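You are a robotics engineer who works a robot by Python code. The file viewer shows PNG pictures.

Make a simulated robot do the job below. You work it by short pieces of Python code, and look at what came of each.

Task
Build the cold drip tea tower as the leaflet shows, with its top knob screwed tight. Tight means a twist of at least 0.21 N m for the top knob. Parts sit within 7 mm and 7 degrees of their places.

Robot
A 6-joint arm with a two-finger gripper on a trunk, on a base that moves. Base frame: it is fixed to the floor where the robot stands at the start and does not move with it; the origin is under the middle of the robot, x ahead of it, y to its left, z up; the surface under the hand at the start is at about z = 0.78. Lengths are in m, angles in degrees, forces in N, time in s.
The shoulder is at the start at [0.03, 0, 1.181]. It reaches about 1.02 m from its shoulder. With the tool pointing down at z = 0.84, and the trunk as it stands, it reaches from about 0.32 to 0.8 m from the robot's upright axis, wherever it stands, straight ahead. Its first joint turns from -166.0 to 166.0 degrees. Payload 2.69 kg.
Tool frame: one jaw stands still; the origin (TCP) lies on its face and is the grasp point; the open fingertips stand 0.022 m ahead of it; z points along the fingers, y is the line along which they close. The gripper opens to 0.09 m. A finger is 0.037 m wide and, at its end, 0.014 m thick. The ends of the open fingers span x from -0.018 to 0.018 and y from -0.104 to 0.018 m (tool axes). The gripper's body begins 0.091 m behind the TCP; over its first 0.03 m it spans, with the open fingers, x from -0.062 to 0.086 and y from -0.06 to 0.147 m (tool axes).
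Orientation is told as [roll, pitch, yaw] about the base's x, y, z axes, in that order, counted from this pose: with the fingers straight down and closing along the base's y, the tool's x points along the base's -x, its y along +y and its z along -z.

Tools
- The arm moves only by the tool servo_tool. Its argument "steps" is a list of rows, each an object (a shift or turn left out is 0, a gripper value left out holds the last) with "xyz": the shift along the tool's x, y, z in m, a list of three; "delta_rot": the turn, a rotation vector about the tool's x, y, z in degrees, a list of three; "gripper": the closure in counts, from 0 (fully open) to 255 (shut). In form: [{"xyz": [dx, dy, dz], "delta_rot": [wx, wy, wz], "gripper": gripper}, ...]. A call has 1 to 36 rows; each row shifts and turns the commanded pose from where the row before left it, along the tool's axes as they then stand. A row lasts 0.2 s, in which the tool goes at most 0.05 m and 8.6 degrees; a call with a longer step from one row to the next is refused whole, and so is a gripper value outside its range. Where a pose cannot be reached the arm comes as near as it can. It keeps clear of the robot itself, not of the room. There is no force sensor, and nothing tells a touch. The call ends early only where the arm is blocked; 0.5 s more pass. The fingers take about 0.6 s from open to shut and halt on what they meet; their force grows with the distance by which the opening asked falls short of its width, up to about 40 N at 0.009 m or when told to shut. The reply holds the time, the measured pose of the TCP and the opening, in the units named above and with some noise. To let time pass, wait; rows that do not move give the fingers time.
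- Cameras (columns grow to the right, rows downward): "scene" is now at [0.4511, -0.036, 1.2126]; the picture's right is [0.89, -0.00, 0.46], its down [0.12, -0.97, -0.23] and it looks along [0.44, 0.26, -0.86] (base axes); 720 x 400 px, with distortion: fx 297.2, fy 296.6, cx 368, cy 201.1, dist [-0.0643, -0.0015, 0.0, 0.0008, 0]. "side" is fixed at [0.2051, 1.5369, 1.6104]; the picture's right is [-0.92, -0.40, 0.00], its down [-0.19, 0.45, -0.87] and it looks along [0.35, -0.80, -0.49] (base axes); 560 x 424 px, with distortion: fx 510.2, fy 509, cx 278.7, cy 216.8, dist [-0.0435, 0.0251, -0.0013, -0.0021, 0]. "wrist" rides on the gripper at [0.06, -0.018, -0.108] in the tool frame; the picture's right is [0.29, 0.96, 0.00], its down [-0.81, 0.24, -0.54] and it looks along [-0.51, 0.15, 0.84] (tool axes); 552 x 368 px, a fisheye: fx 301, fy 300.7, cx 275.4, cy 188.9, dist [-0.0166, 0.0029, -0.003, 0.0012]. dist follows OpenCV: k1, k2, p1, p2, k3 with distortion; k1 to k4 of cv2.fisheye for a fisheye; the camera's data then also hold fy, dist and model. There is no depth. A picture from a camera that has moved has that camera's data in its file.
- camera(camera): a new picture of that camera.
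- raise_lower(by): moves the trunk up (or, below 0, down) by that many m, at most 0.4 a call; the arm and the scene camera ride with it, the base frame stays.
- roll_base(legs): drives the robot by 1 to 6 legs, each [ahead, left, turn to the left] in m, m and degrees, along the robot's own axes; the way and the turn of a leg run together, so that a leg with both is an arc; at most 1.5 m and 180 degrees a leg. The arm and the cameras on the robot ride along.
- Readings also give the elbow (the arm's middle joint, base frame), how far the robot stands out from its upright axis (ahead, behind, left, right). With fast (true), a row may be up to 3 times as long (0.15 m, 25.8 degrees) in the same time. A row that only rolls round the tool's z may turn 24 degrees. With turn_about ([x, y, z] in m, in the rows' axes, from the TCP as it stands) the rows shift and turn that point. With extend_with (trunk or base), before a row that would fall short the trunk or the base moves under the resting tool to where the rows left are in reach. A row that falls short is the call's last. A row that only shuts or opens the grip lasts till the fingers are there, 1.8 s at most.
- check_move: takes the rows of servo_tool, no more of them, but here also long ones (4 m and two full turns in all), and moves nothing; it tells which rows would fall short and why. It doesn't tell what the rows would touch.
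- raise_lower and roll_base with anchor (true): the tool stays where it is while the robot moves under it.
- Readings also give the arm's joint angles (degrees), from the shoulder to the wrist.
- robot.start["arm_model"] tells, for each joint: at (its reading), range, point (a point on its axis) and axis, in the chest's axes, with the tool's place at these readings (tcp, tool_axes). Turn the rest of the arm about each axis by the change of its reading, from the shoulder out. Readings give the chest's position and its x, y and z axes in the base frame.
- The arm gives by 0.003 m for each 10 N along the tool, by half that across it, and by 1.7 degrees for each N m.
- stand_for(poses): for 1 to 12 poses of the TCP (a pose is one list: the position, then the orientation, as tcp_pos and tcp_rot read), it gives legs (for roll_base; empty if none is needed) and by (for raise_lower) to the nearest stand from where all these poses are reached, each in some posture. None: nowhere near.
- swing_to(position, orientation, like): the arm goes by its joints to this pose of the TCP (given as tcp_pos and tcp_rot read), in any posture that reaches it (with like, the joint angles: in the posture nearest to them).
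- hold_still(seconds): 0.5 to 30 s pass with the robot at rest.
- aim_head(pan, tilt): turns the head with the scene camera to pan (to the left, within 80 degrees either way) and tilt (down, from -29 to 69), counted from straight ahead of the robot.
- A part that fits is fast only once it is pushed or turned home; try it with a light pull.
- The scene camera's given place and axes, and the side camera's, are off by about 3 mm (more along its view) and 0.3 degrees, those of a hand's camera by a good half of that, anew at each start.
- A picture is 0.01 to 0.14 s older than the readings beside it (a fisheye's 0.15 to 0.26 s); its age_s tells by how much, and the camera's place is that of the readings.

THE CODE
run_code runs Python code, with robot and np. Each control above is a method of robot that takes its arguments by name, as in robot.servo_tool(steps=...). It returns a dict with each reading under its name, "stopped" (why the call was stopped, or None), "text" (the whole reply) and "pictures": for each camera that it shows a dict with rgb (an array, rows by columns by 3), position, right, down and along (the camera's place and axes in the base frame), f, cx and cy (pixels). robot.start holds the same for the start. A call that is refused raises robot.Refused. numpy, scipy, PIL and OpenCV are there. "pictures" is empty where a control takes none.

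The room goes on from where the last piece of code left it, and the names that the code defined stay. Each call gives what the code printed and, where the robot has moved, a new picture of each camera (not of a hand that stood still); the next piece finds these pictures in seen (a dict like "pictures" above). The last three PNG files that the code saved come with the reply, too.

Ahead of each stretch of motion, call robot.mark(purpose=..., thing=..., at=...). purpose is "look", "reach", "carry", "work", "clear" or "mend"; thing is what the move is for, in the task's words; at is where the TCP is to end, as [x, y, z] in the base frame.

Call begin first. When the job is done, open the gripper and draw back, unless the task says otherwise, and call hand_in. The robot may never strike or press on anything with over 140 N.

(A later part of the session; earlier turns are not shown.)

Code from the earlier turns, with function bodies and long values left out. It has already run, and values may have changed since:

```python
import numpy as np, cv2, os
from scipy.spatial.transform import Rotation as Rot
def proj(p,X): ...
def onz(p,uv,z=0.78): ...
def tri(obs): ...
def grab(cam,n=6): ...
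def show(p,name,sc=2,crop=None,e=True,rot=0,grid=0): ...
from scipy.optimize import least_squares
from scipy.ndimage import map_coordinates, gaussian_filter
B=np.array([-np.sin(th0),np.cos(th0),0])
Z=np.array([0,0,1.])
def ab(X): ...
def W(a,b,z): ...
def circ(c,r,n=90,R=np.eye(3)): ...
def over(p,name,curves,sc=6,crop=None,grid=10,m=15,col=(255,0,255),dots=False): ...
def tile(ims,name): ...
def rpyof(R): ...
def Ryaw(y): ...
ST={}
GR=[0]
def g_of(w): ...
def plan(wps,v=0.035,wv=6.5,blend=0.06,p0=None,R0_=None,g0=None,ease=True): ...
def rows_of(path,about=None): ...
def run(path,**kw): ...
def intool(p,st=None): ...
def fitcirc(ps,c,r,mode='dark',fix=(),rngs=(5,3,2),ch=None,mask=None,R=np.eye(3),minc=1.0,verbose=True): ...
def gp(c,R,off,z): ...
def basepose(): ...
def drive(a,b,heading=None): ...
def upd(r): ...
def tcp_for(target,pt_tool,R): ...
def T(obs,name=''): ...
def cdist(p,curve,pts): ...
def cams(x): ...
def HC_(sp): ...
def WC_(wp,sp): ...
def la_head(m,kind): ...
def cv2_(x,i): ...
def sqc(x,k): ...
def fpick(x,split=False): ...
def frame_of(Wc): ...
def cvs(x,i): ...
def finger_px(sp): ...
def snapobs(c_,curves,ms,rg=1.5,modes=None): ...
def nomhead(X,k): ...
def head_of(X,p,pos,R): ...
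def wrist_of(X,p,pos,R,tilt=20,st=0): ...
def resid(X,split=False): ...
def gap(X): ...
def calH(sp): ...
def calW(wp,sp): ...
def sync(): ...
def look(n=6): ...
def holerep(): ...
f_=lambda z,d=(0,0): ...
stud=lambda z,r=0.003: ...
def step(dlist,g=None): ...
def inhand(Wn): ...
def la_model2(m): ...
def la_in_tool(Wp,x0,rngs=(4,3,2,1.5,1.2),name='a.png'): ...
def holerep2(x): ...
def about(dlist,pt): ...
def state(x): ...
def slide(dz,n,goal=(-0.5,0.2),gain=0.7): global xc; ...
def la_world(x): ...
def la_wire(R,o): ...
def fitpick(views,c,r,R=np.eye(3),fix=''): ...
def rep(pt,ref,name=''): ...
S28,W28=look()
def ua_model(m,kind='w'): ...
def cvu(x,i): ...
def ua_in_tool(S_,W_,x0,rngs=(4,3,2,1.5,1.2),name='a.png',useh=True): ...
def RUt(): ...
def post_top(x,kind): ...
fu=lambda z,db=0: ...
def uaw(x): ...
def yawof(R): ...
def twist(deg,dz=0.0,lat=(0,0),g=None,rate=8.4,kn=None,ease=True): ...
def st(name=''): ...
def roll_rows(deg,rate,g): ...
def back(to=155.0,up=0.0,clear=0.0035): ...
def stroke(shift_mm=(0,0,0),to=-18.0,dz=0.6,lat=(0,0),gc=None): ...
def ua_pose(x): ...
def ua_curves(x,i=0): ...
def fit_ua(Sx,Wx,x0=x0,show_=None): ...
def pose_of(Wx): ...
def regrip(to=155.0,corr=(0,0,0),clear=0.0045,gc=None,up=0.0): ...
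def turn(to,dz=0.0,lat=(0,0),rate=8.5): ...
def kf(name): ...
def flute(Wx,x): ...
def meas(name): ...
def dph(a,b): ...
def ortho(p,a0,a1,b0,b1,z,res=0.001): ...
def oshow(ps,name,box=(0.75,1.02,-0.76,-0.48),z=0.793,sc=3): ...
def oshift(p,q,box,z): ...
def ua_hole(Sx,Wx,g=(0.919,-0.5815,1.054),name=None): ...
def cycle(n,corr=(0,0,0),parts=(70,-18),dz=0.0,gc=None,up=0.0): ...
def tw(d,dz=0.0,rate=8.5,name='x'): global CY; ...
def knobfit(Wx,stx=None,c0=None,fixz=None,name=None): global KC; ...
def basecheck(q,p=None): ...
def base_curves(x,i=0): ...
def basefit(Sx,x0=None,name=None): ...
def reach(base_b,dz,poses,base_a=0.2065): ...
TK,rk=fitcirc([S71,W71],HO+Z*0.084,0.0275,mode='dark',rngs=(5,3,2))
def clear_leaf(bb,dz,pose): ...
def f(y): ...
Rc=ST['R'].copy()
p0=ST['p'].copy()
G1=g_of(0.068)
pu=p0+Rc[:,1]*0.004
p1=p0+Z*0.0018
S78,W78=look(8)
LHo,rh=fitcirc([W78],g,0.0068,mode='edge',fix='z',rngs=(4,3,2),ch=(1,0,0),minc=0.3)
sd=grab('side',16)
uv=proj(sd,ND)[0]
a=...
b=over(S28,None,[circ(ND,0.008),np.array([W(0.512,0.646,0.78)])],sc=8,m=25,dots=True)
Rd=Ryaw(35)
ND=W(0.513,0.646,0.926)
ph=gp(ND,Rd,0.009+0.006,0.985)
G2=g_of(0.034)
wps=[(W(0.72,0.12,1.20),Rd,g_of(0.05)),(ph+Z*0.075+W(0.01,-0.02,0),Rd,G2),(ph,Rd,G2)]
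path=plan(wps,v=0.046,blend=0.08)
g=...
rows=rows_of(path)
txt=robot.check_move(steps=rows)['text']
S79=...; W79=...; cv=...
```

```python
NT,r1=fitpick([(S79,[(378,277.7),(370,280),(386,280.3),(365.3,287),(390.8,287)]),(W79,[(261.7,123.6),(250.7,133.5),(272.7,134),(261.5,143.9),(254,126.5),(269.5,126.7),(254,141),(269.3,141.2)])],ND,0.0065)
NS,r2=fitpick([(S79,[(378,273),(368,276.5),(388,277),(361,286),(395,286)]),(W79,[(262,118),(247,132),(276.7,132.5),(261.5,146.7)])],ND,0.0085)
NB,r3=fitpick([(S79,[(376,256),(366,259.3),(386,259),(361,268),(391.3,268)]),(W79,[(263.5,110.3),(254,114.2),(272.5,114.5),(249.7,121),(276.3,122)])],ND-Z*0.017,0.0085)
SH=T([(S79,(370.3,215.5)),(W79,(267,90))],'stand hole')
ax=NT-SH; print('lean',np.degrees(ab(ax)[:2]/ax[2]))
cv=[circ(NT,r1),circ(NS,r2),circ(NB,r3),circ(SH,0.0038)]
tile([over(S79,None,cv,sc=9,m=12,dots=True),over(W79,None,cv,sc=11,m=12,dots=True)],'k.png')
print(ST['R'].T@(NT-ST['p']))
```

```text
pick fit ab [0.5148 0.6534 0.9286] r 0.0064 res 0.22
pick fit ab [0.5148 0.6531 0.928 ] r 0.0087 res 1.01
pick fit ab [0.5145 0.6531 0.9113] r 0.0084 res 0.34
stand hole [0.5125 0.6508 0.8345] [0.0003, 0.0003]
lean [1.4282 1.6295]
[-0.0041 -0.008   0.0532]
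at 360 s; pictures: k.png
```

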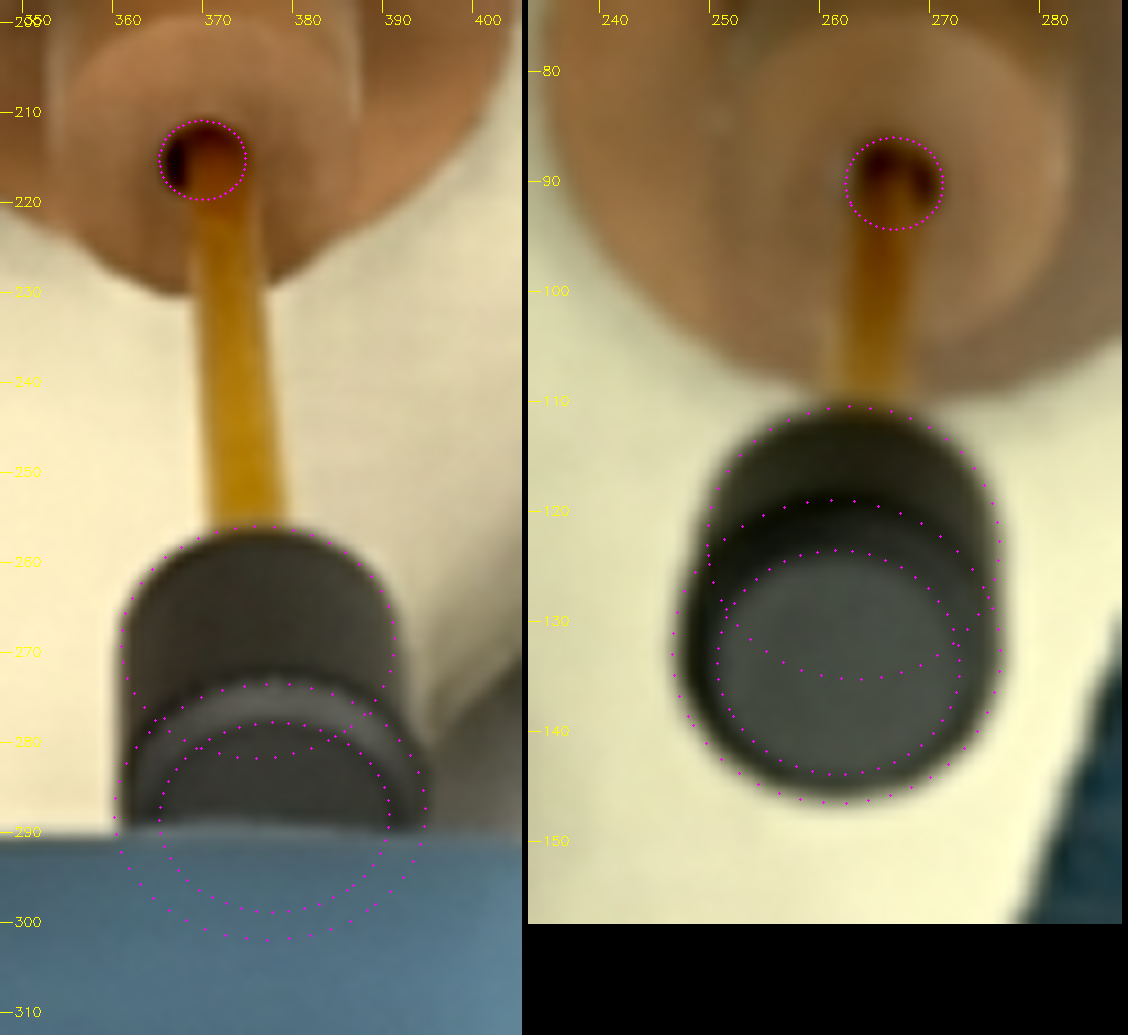

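```python
NC=W(0.5146,0.6532,0.9286); rN=0.0085
p1=gp(NC,Rd,rN+0.0055,0.958); p2=gp(NC,Rd,rN+0.003,0.935)
r=run(plan([(p1,Rd,g_of(0.031)),(p2,Rd,g_of(0.029))],v=0.014,blend=0.01))
print('knob top in tool',ST['R'].T@(NC-ST['p']))
```

```text
t 362.2 abz [0.507  0.6642 0.9329] rpy [-0.1, -0.1, 45.5] w 0.0287 q [-80.6, 77.4, 0.0, 48.3, -0.1, 54.0, 33.6] stopped None
  err mm [-1.   1.6 -2.1] deg [-0.02  0.15  0.1 ]
knob top in tool [ 0.0001 -0.0134  0.0043]
at 362 s; pictures: scene, wrist, side
```

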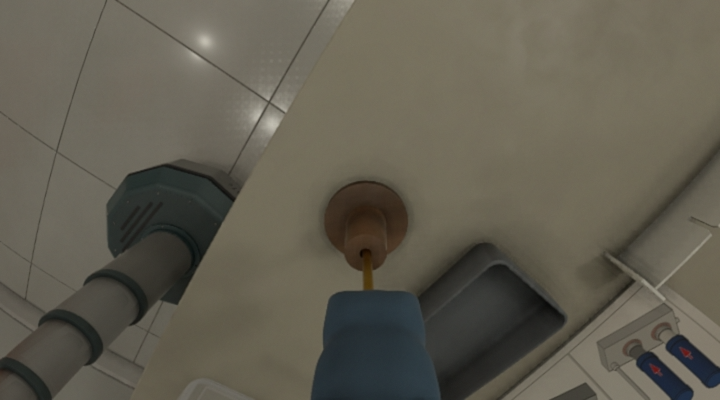

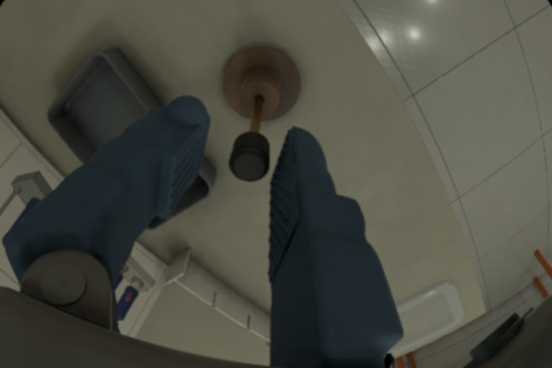

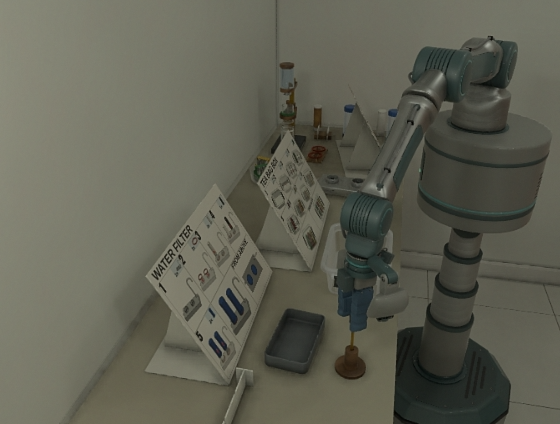

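```python
Rc=ST['R'].copy(); p0=ST['p'].copy(); p1=p0+Rc@np.array([0.0003,-0.0045,-0.001])
r=run([(p0,Rc,GR[0]),((p0+p1)/2,Rc,g_of(0.026)),(p1,Rc,g_of(0.023))])
k=ST['R'].T@(NC-ST['p']); print('knob top in tool',k)
Rc=ST['R'].copy(); p0=ST['p'].copy(); dy=np.clip(k[1]+0.0086,-0.002,0.002); p1=p0+Rc@np.array([0,dy if abs(dy)>0.0009 else 0,0])
r=run([(p0,Rc,GR[0]),(p1,Rc,g_of(0.019)),(p1,Rc,g_of(0.0155)),(p1,Rc,g_of(0.009))])
r=upd(robot.hold_still(seconds=0.5))
print('knob top in tool',ST['R'].T@(NC-ST['p']),ST['grip_width'])
S80,W80=look(8); st80=dict(ST)
tile([over(S80,None,cv,sc=7,m=22,dots=True),over(W80,None,cv,sc=8,m=22,dots=True)],'k.png')
```

```text
t 362.9 abz [0.5104 0.6606 0.9352] rpy [-0.1, 0.0, 45.5] w 0.0227 q [-80.3, 76.8, 0.0, 49.4, 0.0, 53.6, 33.2] stopped None
  err mm [1.1 0.2 1.3] deg [-0.02  0.06 -0.  ]
knob top in tool [ 0.0008 -0.0085  0.0066]
t 363.9 abz [0.5097 0.6608 0.935 ] rpy [-0.1, -0.1, 45.5] w 0.0162 q [-80.4, 76.7, 0.0, 49.7, -0.1, 53.3, 33.3] stopped None
  err mm [-0.7  0.2 -0.2] deg [ 0.09 -0.11  0.02]
knob top in tool [ 0.0003 -0.009   0.0063] 0.0162
at 364 s; pictures: scene, wrist, side, k.png
```

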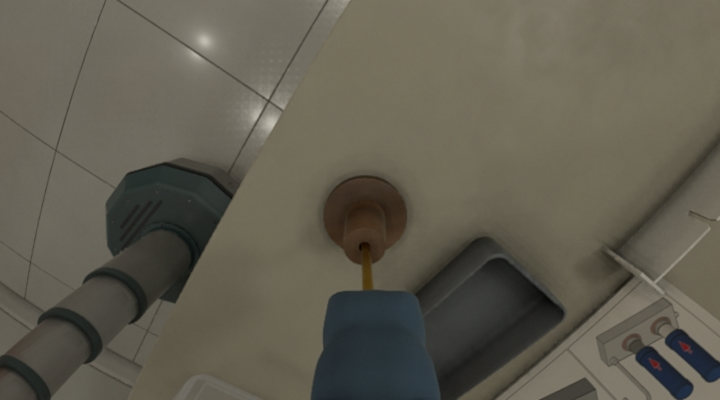

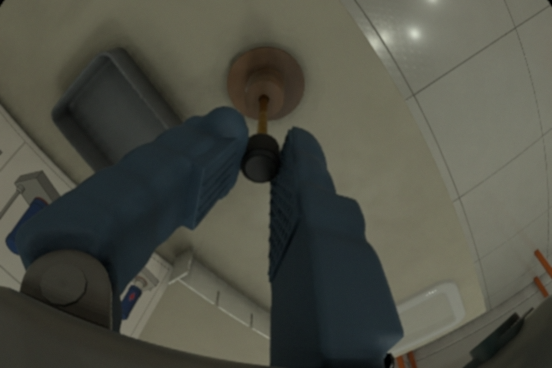

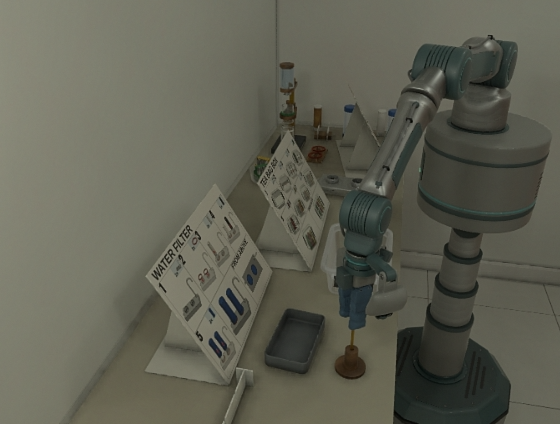

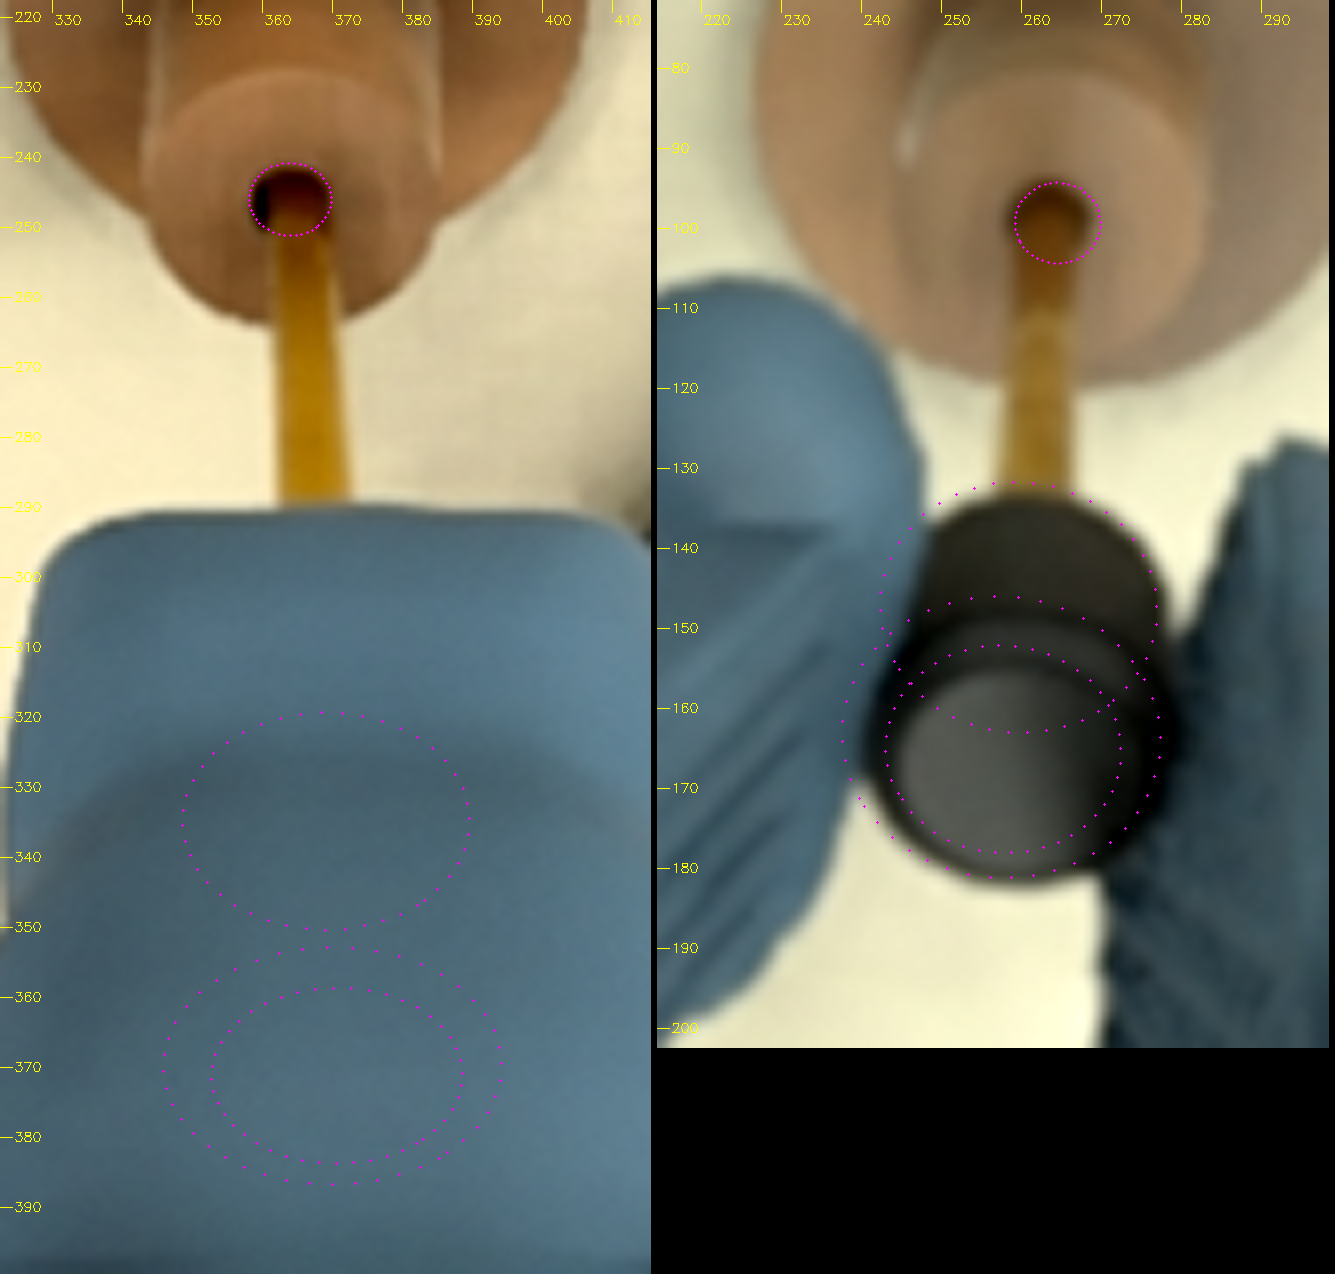

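```python
robot.mark(purpose='carry',thing='needle',at=gp(LHo,Rd,0.008,1.18).tolist())
p0=ST['p'].copy(); Rc=ST['R'].copy()
r=run(plan([(p0+Z*0.09,Rc)],v=0.016)); r=upd(robot.hold_still(seconds=0.5))
S81,W81=look(8); st81=dict(ST)
tile([show(S81,None,9,(335,170,405,300),grid=5),show(W81,None,10,(235,60,295,190),grid=5)],'k.png')
sd=grab('side',12); uv=proj(sd,ST['p'])[0]; show(sd,'sd.png',9,(uv[0]-30,uv[1]-10,uv[0]+30,uv[1]+110),grid=10)
```

```text
t 366.3 abz [0.5083 0.661  1.0254] rpy [-0.1, -0.2, 45.5] w 0.0162 q [-80.5, 67.3, 0.0, 54.6, -0.1, 57.7, 33.4] stopped None
  err mm [-1.4  0.3  0.5] deg [ 0.01 -0.    0.  ]
at 367 s; pictures: scene, wrist, side, k.png, sd.png
```

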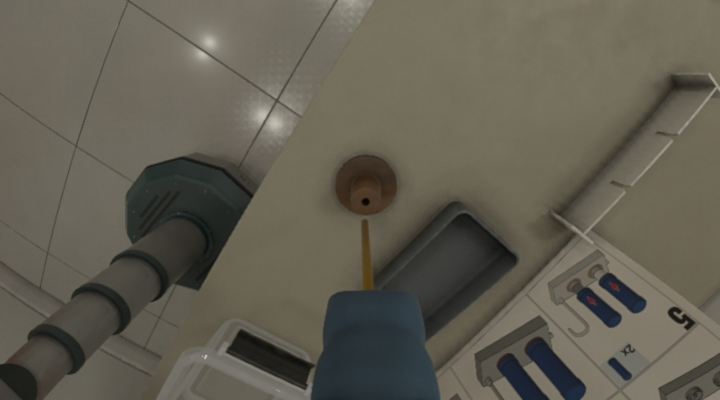

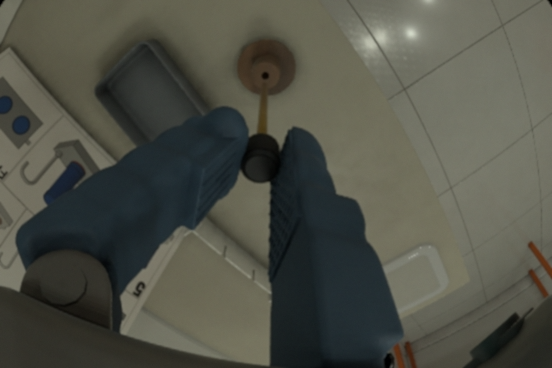

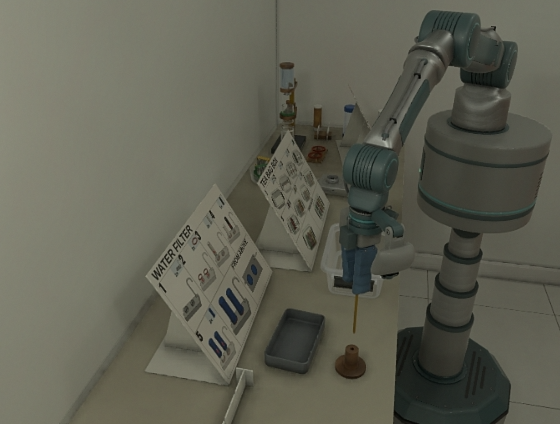

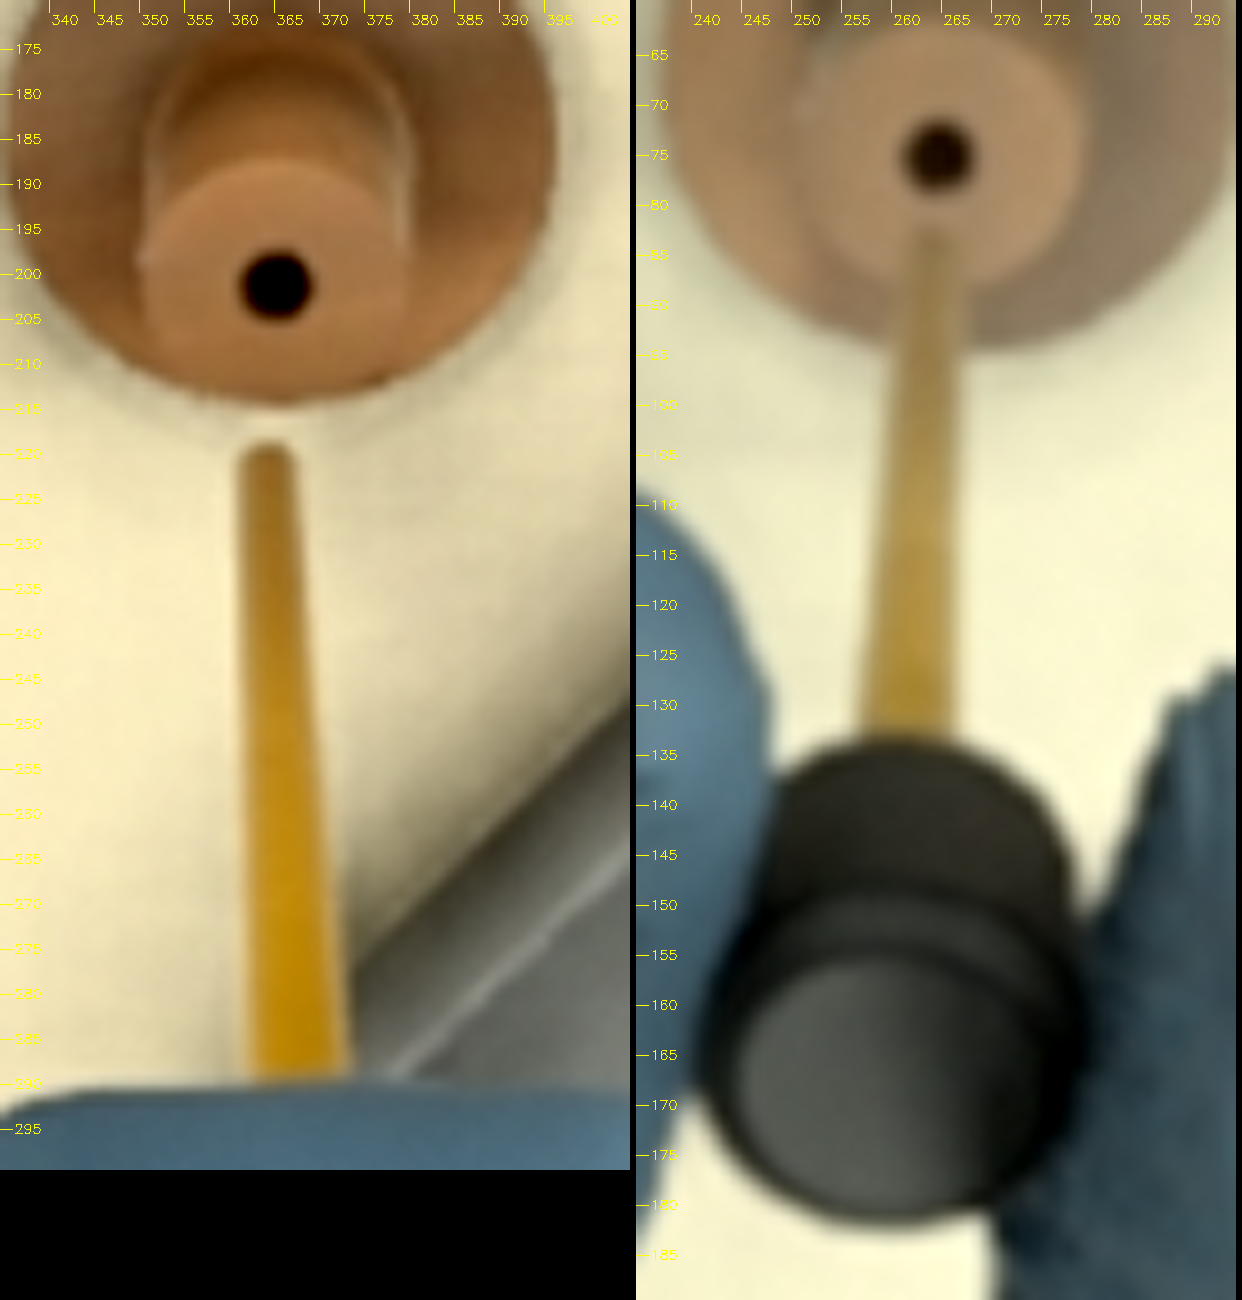

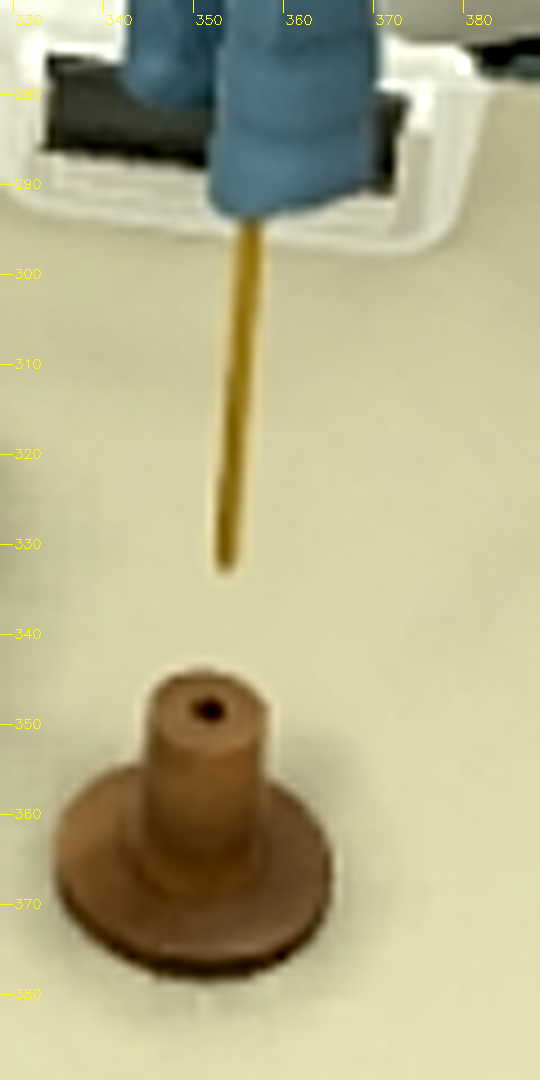

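```python
si,wi=intool(S81),intool(W81)
TIP,e=tri([(si,(364.2,221.5)),(wi,(264.2,85.0))]); print('tip',TIP,e)
def rodpts(p,vs,u0,ch=(1,0.3,-1.3),hw=8):
    g=gaussian_filter(p['rgb'].astype(np.float32)@np.array(ch,np.float32),0.5); out=[]
    for v in vs:
        uc=u0(v); uu=np.arange(uc-hw,uc+hw,0.1); val=map_coordinates(g,[np.full_like(uu,v),uu],order=3); d=np.gradient(val)
        l=uu[d[:len(uu)//2].argmax()]; r_=uu[len(uu)//2+d[len(uu)//2:].argmin()]; out.append(((l+r_)/2,v,r_-l))
    return np.array(out)
ps=rodpts(S81,np.arange(226,286,4),lambda v:364.2+(v-221)*0.054); pw=rodpts(W81,np.arange(98,131,3),lambda v:264.2-(v-85)*0.053)
def f(y):
    ln=np.linspace([y[0],y[1],0.02],[y[2],y[3],0.15],300)
    return np.r_[cdist(si,ln,ps[:,:2]),cdist(wi,ln,pw[:,:2])]
def sd_(p,ln,pts):
    uv=proj(p,ln); o=np.argsort(uv[:,1]); return np.interp(pts[:,1],uv[o,1],uv[o,0])-pts[:,0]
def f(y):
    ln=np.linspace([y[0],y[1],0.02],[y[2],y[3],0.15],300); return np.r_[sd_(si,ln,ps),sd_(wi,ln,pw)]
o=least_squares(f,[0,-0.008,0.003,-0.008],x_scale=0.001); print(o.x,np.abs(o.fun).max())
AX=np.array([o.x[2]-o.x[0],o.x[3]-o.x[1],0.13]); AX/=np.linalg.norm(AX); print('lean deg',np.degrees(AX[:2]))
print('rod dia',ps[:,2][[0,-1]],pw[:,2][[0,-1]], ps[0,2]/297*np.linalg.norm(TIP-si['position']))
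print('stand hole now',T([(S81,(365.3,201.4)),(W81,(264.8,75.2))]))
print('knob top',onz(wi,(259.3,167.5),0.0063))
```

```text
tip [ 0.0038 -0.012   0.1437] [0.0001, 0.0001]
[-0.0001 -0.0082  0.0039 -0.0123] 0.15117480184403576
lean deg [ 1.7503 -1.8219]
rod dia [5.7 9.9] [6.5 8.3] 0.004494560299819226
 [0.5127 0.6488 0.8337] [0.0, 0.0]
stand hole now [0.3859 0.7314 0.8337]
knob top [-0.0008 -0.0081  0.0063]
at 367 s; pictures: none, as the robot has not moved
```

```python
def upright(R,ax):
    v=R@ax; w=np.cross(v,-Z); return Rot.from_rotvec(w/np.linalg.norm(w)*np.arcsin(np.linalg.norm(w))).as_matrix()@R
Rv=upright(Rd,AX); print(rpyof(Rv))
bp=ab(basepose()[0]); db=-0.37-bp[1]
ph=tcp_for(LHo+Z*0.035-B*db,TIP,Rv); p0=ST['p'].copy()
wps=[(p0+Z*0.09+W(0.01,-0.03,0),Rd),(W(0.70,0.20,1.28),Rv),(ph,Rv)]
path=plan(wps,v=0.044,blend=0.09); print(len(path))
for p,R,g in path[::2]: print(ab(p+R@TIP).round(3),end=' ')
txt=robot.check_move(steps=rows_of(path))['text']; print(txt)
if 'every row is in reach' in txt:
    r=run(path); print('tip',ab(ST['p']+ST['R']@TIP))
    if abs((ST['p']+ST['R']@TIP)[2]-1.1886)<0.008 and not r['stopped']:
        r=drive(0.208,-0.37); r=upd(robot.hold_still(seconds=0.5))
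        S82,W82=look(8); rep(TIP,LHo,'tip - hole')
        cv=[circ(LHo,0.0068),circ(ST['p']+ST['R']@TIP,0.0023),circ(LHo,0.0278)]
        tile([over(S82,None,cv,sc=11,m=10,dots=True),over(W82,None,cv,sc=11,m=10,dots=True)],'k.png')
```

```text
[ 1.8231 -1.7506 45.4721]
28
[0.512 0.649 0.881] [0.516 0.635 0.923] [0.535 0.589 0.982] [0.566 0.516 1.011] [0.598 0.443 1.039] [0.629 0.37  1.068] [0.661 0.297 1.096] [0.693 0.223 1.123] [0.729 0.149 1.141] [0.767 0.074 1.151] [ 0.806 -0.002  1.16 ] [ 0.845 -0.077  1.17 ] [ 0.884 -0.153  1.179] [ 0.918 -0.217  1.187] every row is in reach
t 373.2 abz [ 0.9149 -0.2243  1.3358] rpy [1.9, -1.8, 45.3] w 0.0162 q [5.6, 47.6, 0.0, 45.2, 2.6, 87.4, -52.5] stopped None
  err mm [-4.3 -0.7  3.1] deg [ 0.05  0.21 -0.15]
tip [ 0.9192 -0.2299  1.1917]
t 375.8 abz [ 0.9147 -0.5709  1.336 ] rpy [1.8, -2.2, 45.4] w 0.0162 q [5.6, 47.4, 0.0, 45.5, 2.7, 87.0, -52.6] stopped None
base ab [ 0.2085 -0.3628  0.    ] -1.5 [0.795, 0.27, 0.27, 0.27]
tip - hole [-4.34  6.78 38.5 ]
at 376 s; pictures: scene, wrist, side, k.png
```

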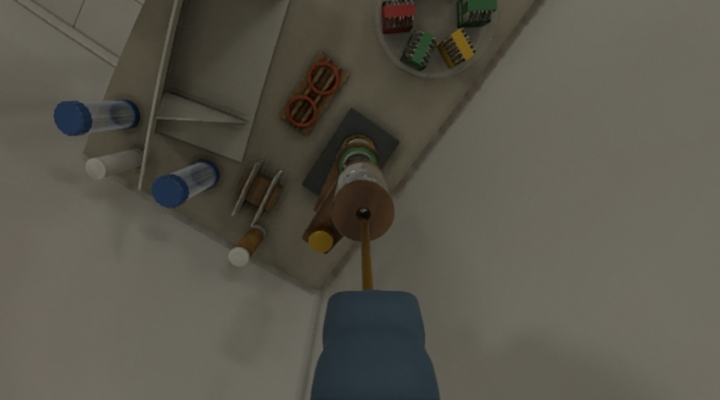

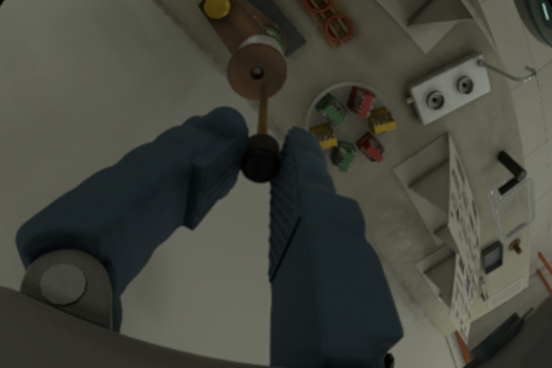

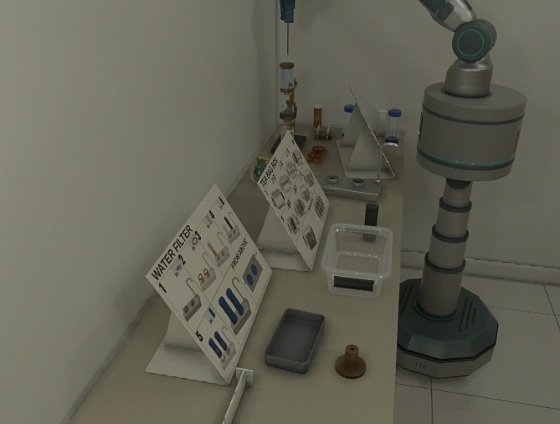

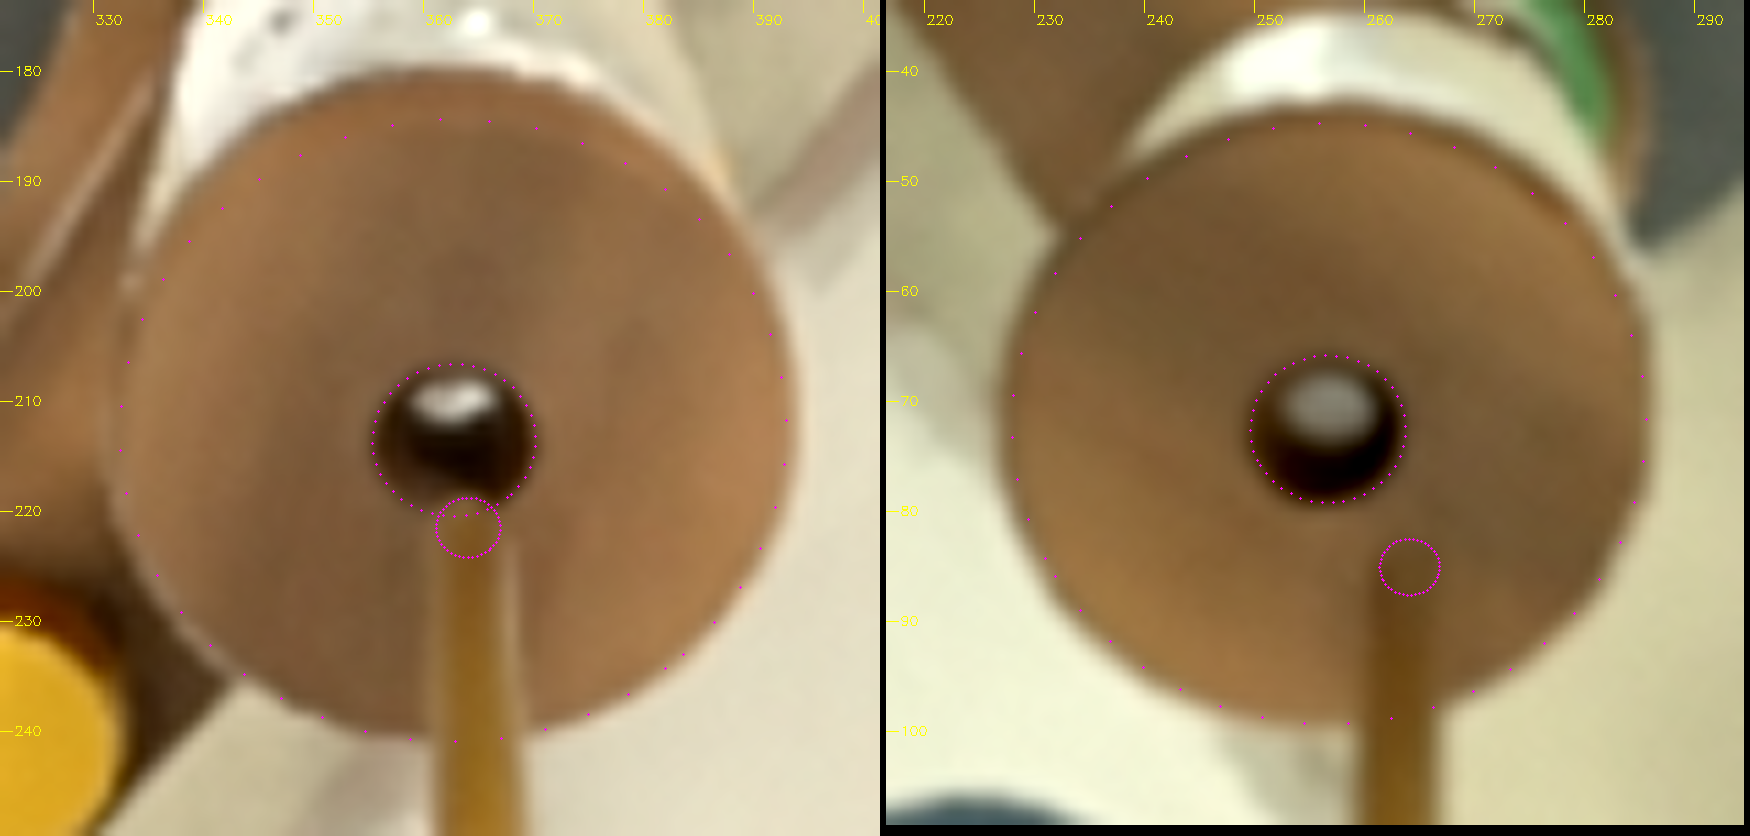

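```python
NH=W(0.9238,-0.5819,1.1536)
pt=tcp_for(NH+Z*0.003,TIP,Rv)
r=run(plan([(pt+Z*0.014,Rv),(pt,Rv)],v=0.014,blend=0.006))
d=rep(TIP,NH,'tip - hole'); print('lean',np.degrees(ab(ST['R']@AX)[:2]))
```

```text
t 378.0 abz [ 0.9183 -0.5758  1.3012] rpy [1.6, -2.1, 45.5] w 0.0162 q [5.9, 48.5, 0.0, 48.7, 2.7, 82.6, -53.2] stopped None
  err mm [-0.7  0.3  0.6] deg [ 0.14 -0.09  0.04]
tip - hole [-0.4   0.62  3.56]
lean [0.1123 0.1246]
at 378 s; pictures: scene, wrist, side
```

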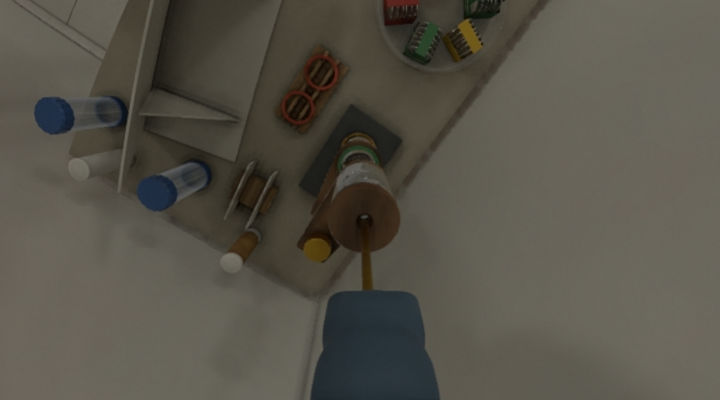

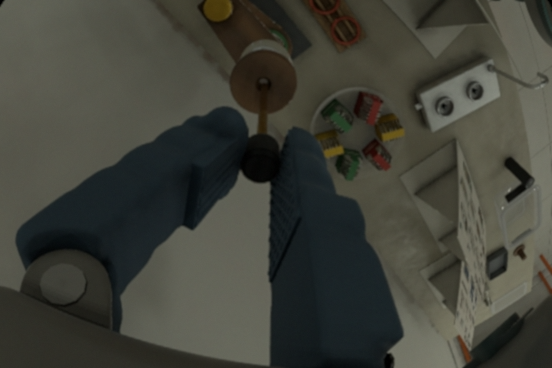

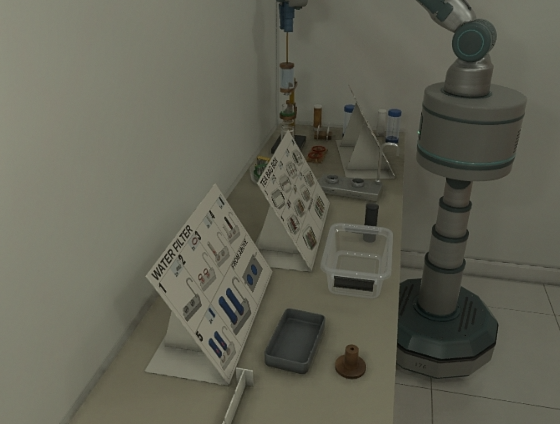

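```python
r=step([(0.2,-0.3,-3),(0.2,-0.3,-9),(0.2,-0.3,-16),(0.2,-0.3,-23)])
d=rep(TIP,NH,'tip - hole')
S83,W83=look(6)
ps2=rodpts(S83,np.arange(246,286,4),lambda v:364.2+(v-221)*0.054); pw2=rodpts(W83,np.arange(98,131,3),lambda v:264.2-(v-85)*0.053)
print('rod shift px',(ps2[:,0]-ps[5:,0]).round(1),(pw2[:,0]-pw[:,0]).round(1))
if d[2]<-17.5 and np.abs(np.median(ps2[:,0]-ps[5:,0]))<1 and np.abs(np.median(pw2[:,0]-pw[:,0]))<1:
    pt=tcp_for(NH-Z*0.102,TIP,Rv)
    r=run(plan([(pt,Rv)],v=0.014))
    d=rep(TIP,NH,'tip - hole'); print('lean',np.degrees(ab(ST['R']@AX)[:2]))
    r=upd(robot.hold_still(seconds=0.5))
S84,W84=look(8)
tip=ST['p']+ST['R']@TIP
cv=[circ(LHo,0.0068),circ(tip,0.0023),circ(LHo,0.0278)]
sd=grab('side',16); uv=proj(sd,TK)[0]; b=show(sd,None,14,(uv[0]-20,uv[1]-20,uv[0]+20,uv[1]+40))
tile([over(S84,None,cv,sc=5,m=20,dots=True),over(W84,None,cv,sc=6,m=15,dots=True),b],'k.png')
```

```text
t 379.3 abz [ 0.9202 -0.5777  1.2771] rpy [1.9, -2.0, 45.5] w 0.0162 q [6.0, 49.4, 0.0, 50.8, 2.8, 79.8, -53.4] stopped None
  err mm [ 1.7 -1.6 -1.1] deg [0.01 0.05 0.  ]
  moved true [  1.92  -1.87 -24.06] reading [  1.03  -1.01 -24.7 ] reading-true [-0.5 -0.1 -0.1]
tip - hole [  1.39  -1.2  -20.51]
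rod shift px [-0.5 -0.2  0.1  0.1 -0.6 -0.1 -0.2 -0.2 -0.2 -0.2] [ 0.5 -0.9  0.1  0.4 -0.1 -0.2  0.4  0.2 -0.2 -0.1 -0.2]
t 381.3 abz [ 0.9173 -0.5767  1.1959] rpy [1.9, -2.0, 45.5] w 0.0162 q [6.0, 51.5, 0.0, 59.3, 2.9, 69.2, -53.9] stopped None
  err mm [-1.7 -0.5  0.2] deg [ 0.15 -0.07  0.05]
tip - hole [  -1.41   -0.16 -101.77]
lean [0.0987 0.137 ]
at 382 s; pictures: scene, wrist, side
```

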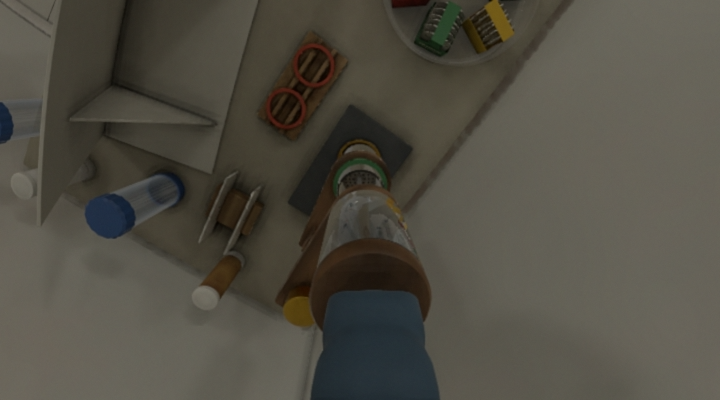

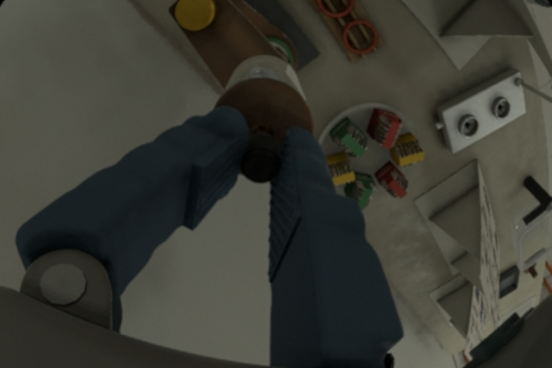

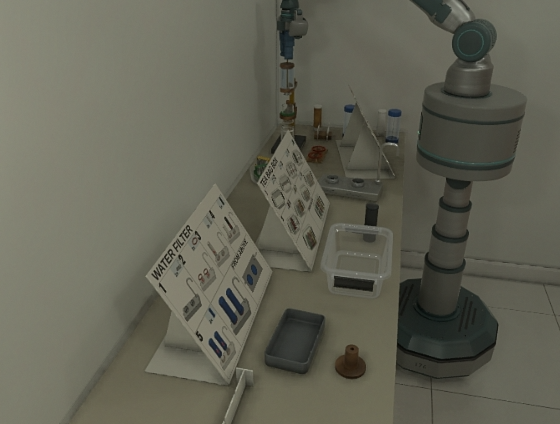

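View /workdir/runs/start0/k.png

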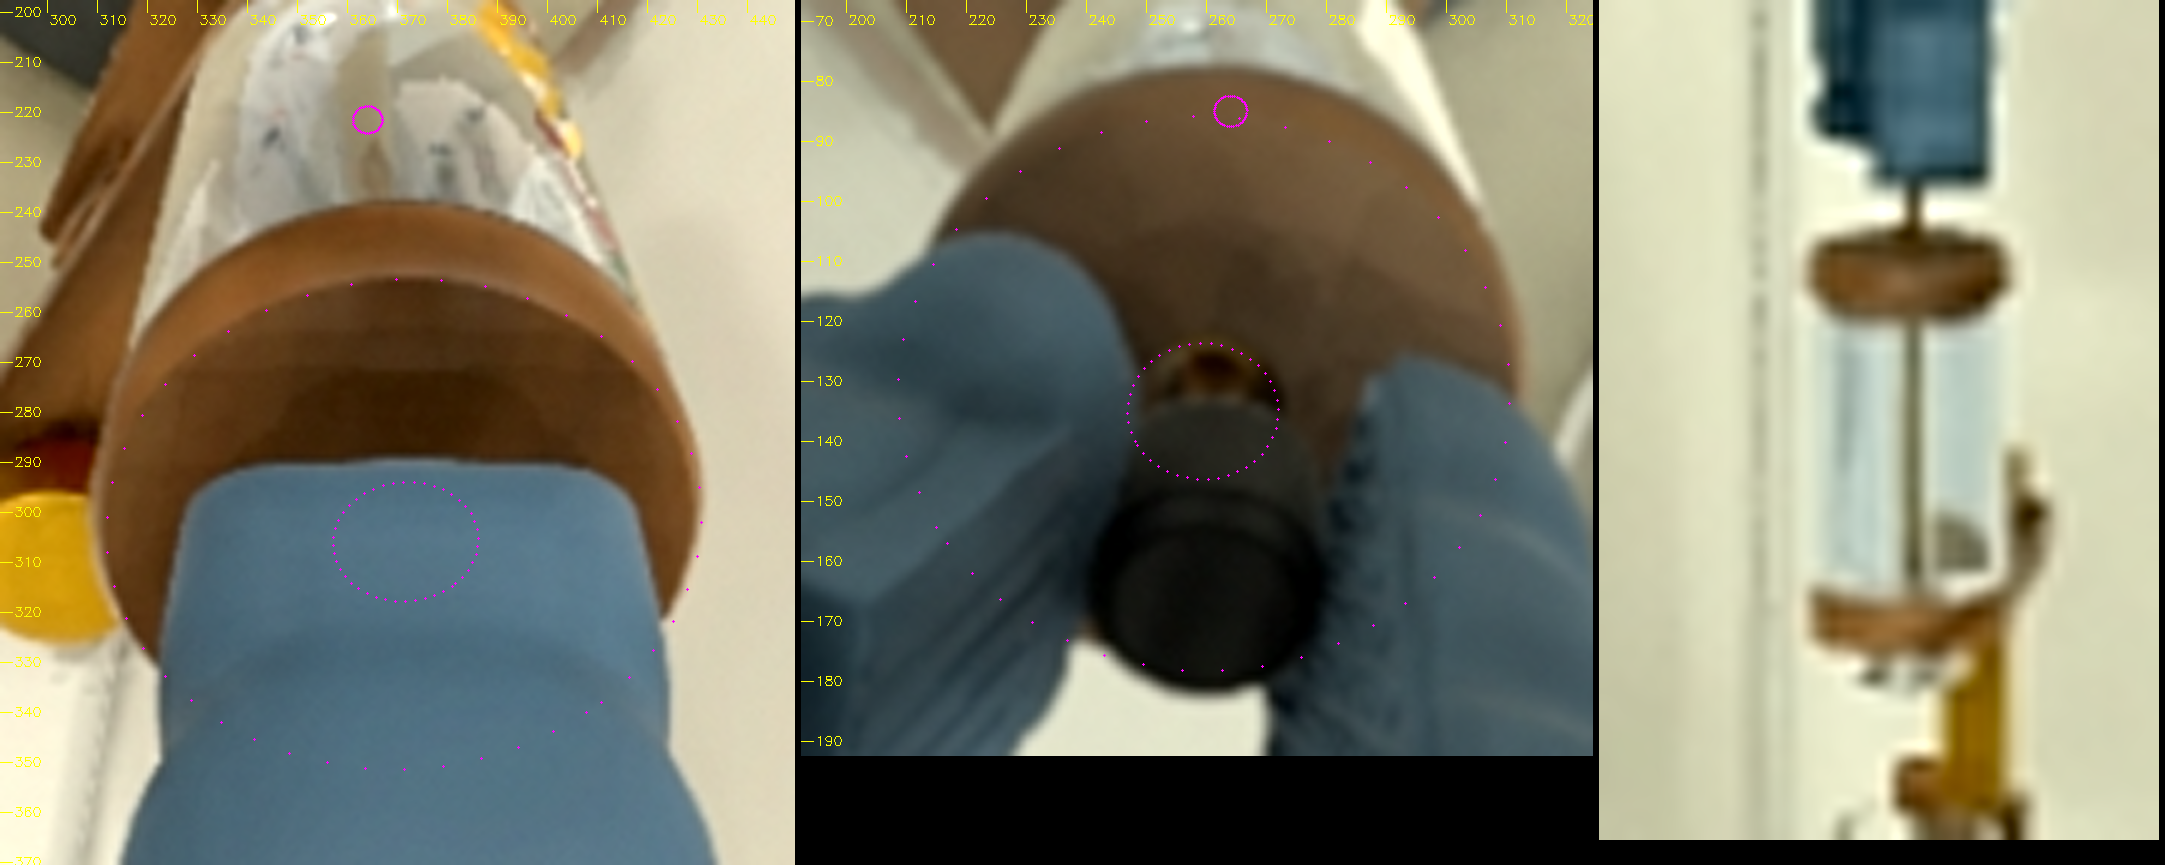

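```python
z0=d[2]; r=step([(0.5,0.2,-3),(0.7,0.3,-6.5),(0.7,0.3,-9)]); d=rep(TIP,NH,'tip - hole')
if d[2]<z0-7.5:
    z0=d[2]; dz=-(ST['p'][2]-1.1820)*1000; r=step([(0,0,dz/2),(0,0,dz)]); d=rep(TIP,NH,'tip - hole'); print('asked',dz,ST['tcp_rot'])
r=upd(robot.hold_still(seconds=0.5))
S85,W85=look(8)
sd=grab('side',16); uv=proj(sd,TK)[0]; b=show(sd,None,14,(uv[0]-20,uv[1]-20,uv[0]+20,uv[1]+40))
tile([show(W84,None,7,(220,100,300,195)),show(W85,None,7,(220,100,300,195)),b],'k.png')
```

```text
t 382.8 abz [ 0.9182 -0.5767  1.1871] rpy [1.7, -2.2, 45.5] w 0.0162 q [6.0, 52.1, 0.0, 59.5, 2.9, 68.3, -54.0] stopped None
  err mm [ 0.1 -0.3 -0.1] deg [ 0.   -0.01  0.  ]
  moved true [ 0.81 -0.05 -9.09] reading [-1.02 -0.01 -9.  ] reading-true [-0.1 -0.1 -0.6]
tip - hole [  -0.59   -0.25 -110.56]
t 383.8 abz [ 0.9181 -0.5764  1.1825] rpy [1.7, -2.2, 45.5] w 0.0162 q [6.0, 52.3, 0.0, 59.8, 2.9, 67.8, -54.0] stopped None
  err mm [-0.1  0.3  0.5] deg [-0.01 -0.01 -0.01]
  moved true [-0.05  0.29 -4.58] reading [ 0.71 -0.03 -3.7 ] reading-true [ 0.7 -0.5  0.3]
tip - hole [  -0.62    0.01 -115.14]
asked -5.0686294719062275 [1.7, -2.2, 45.5]
at 384 s; pictures: scene, wrist, side, k.png
```

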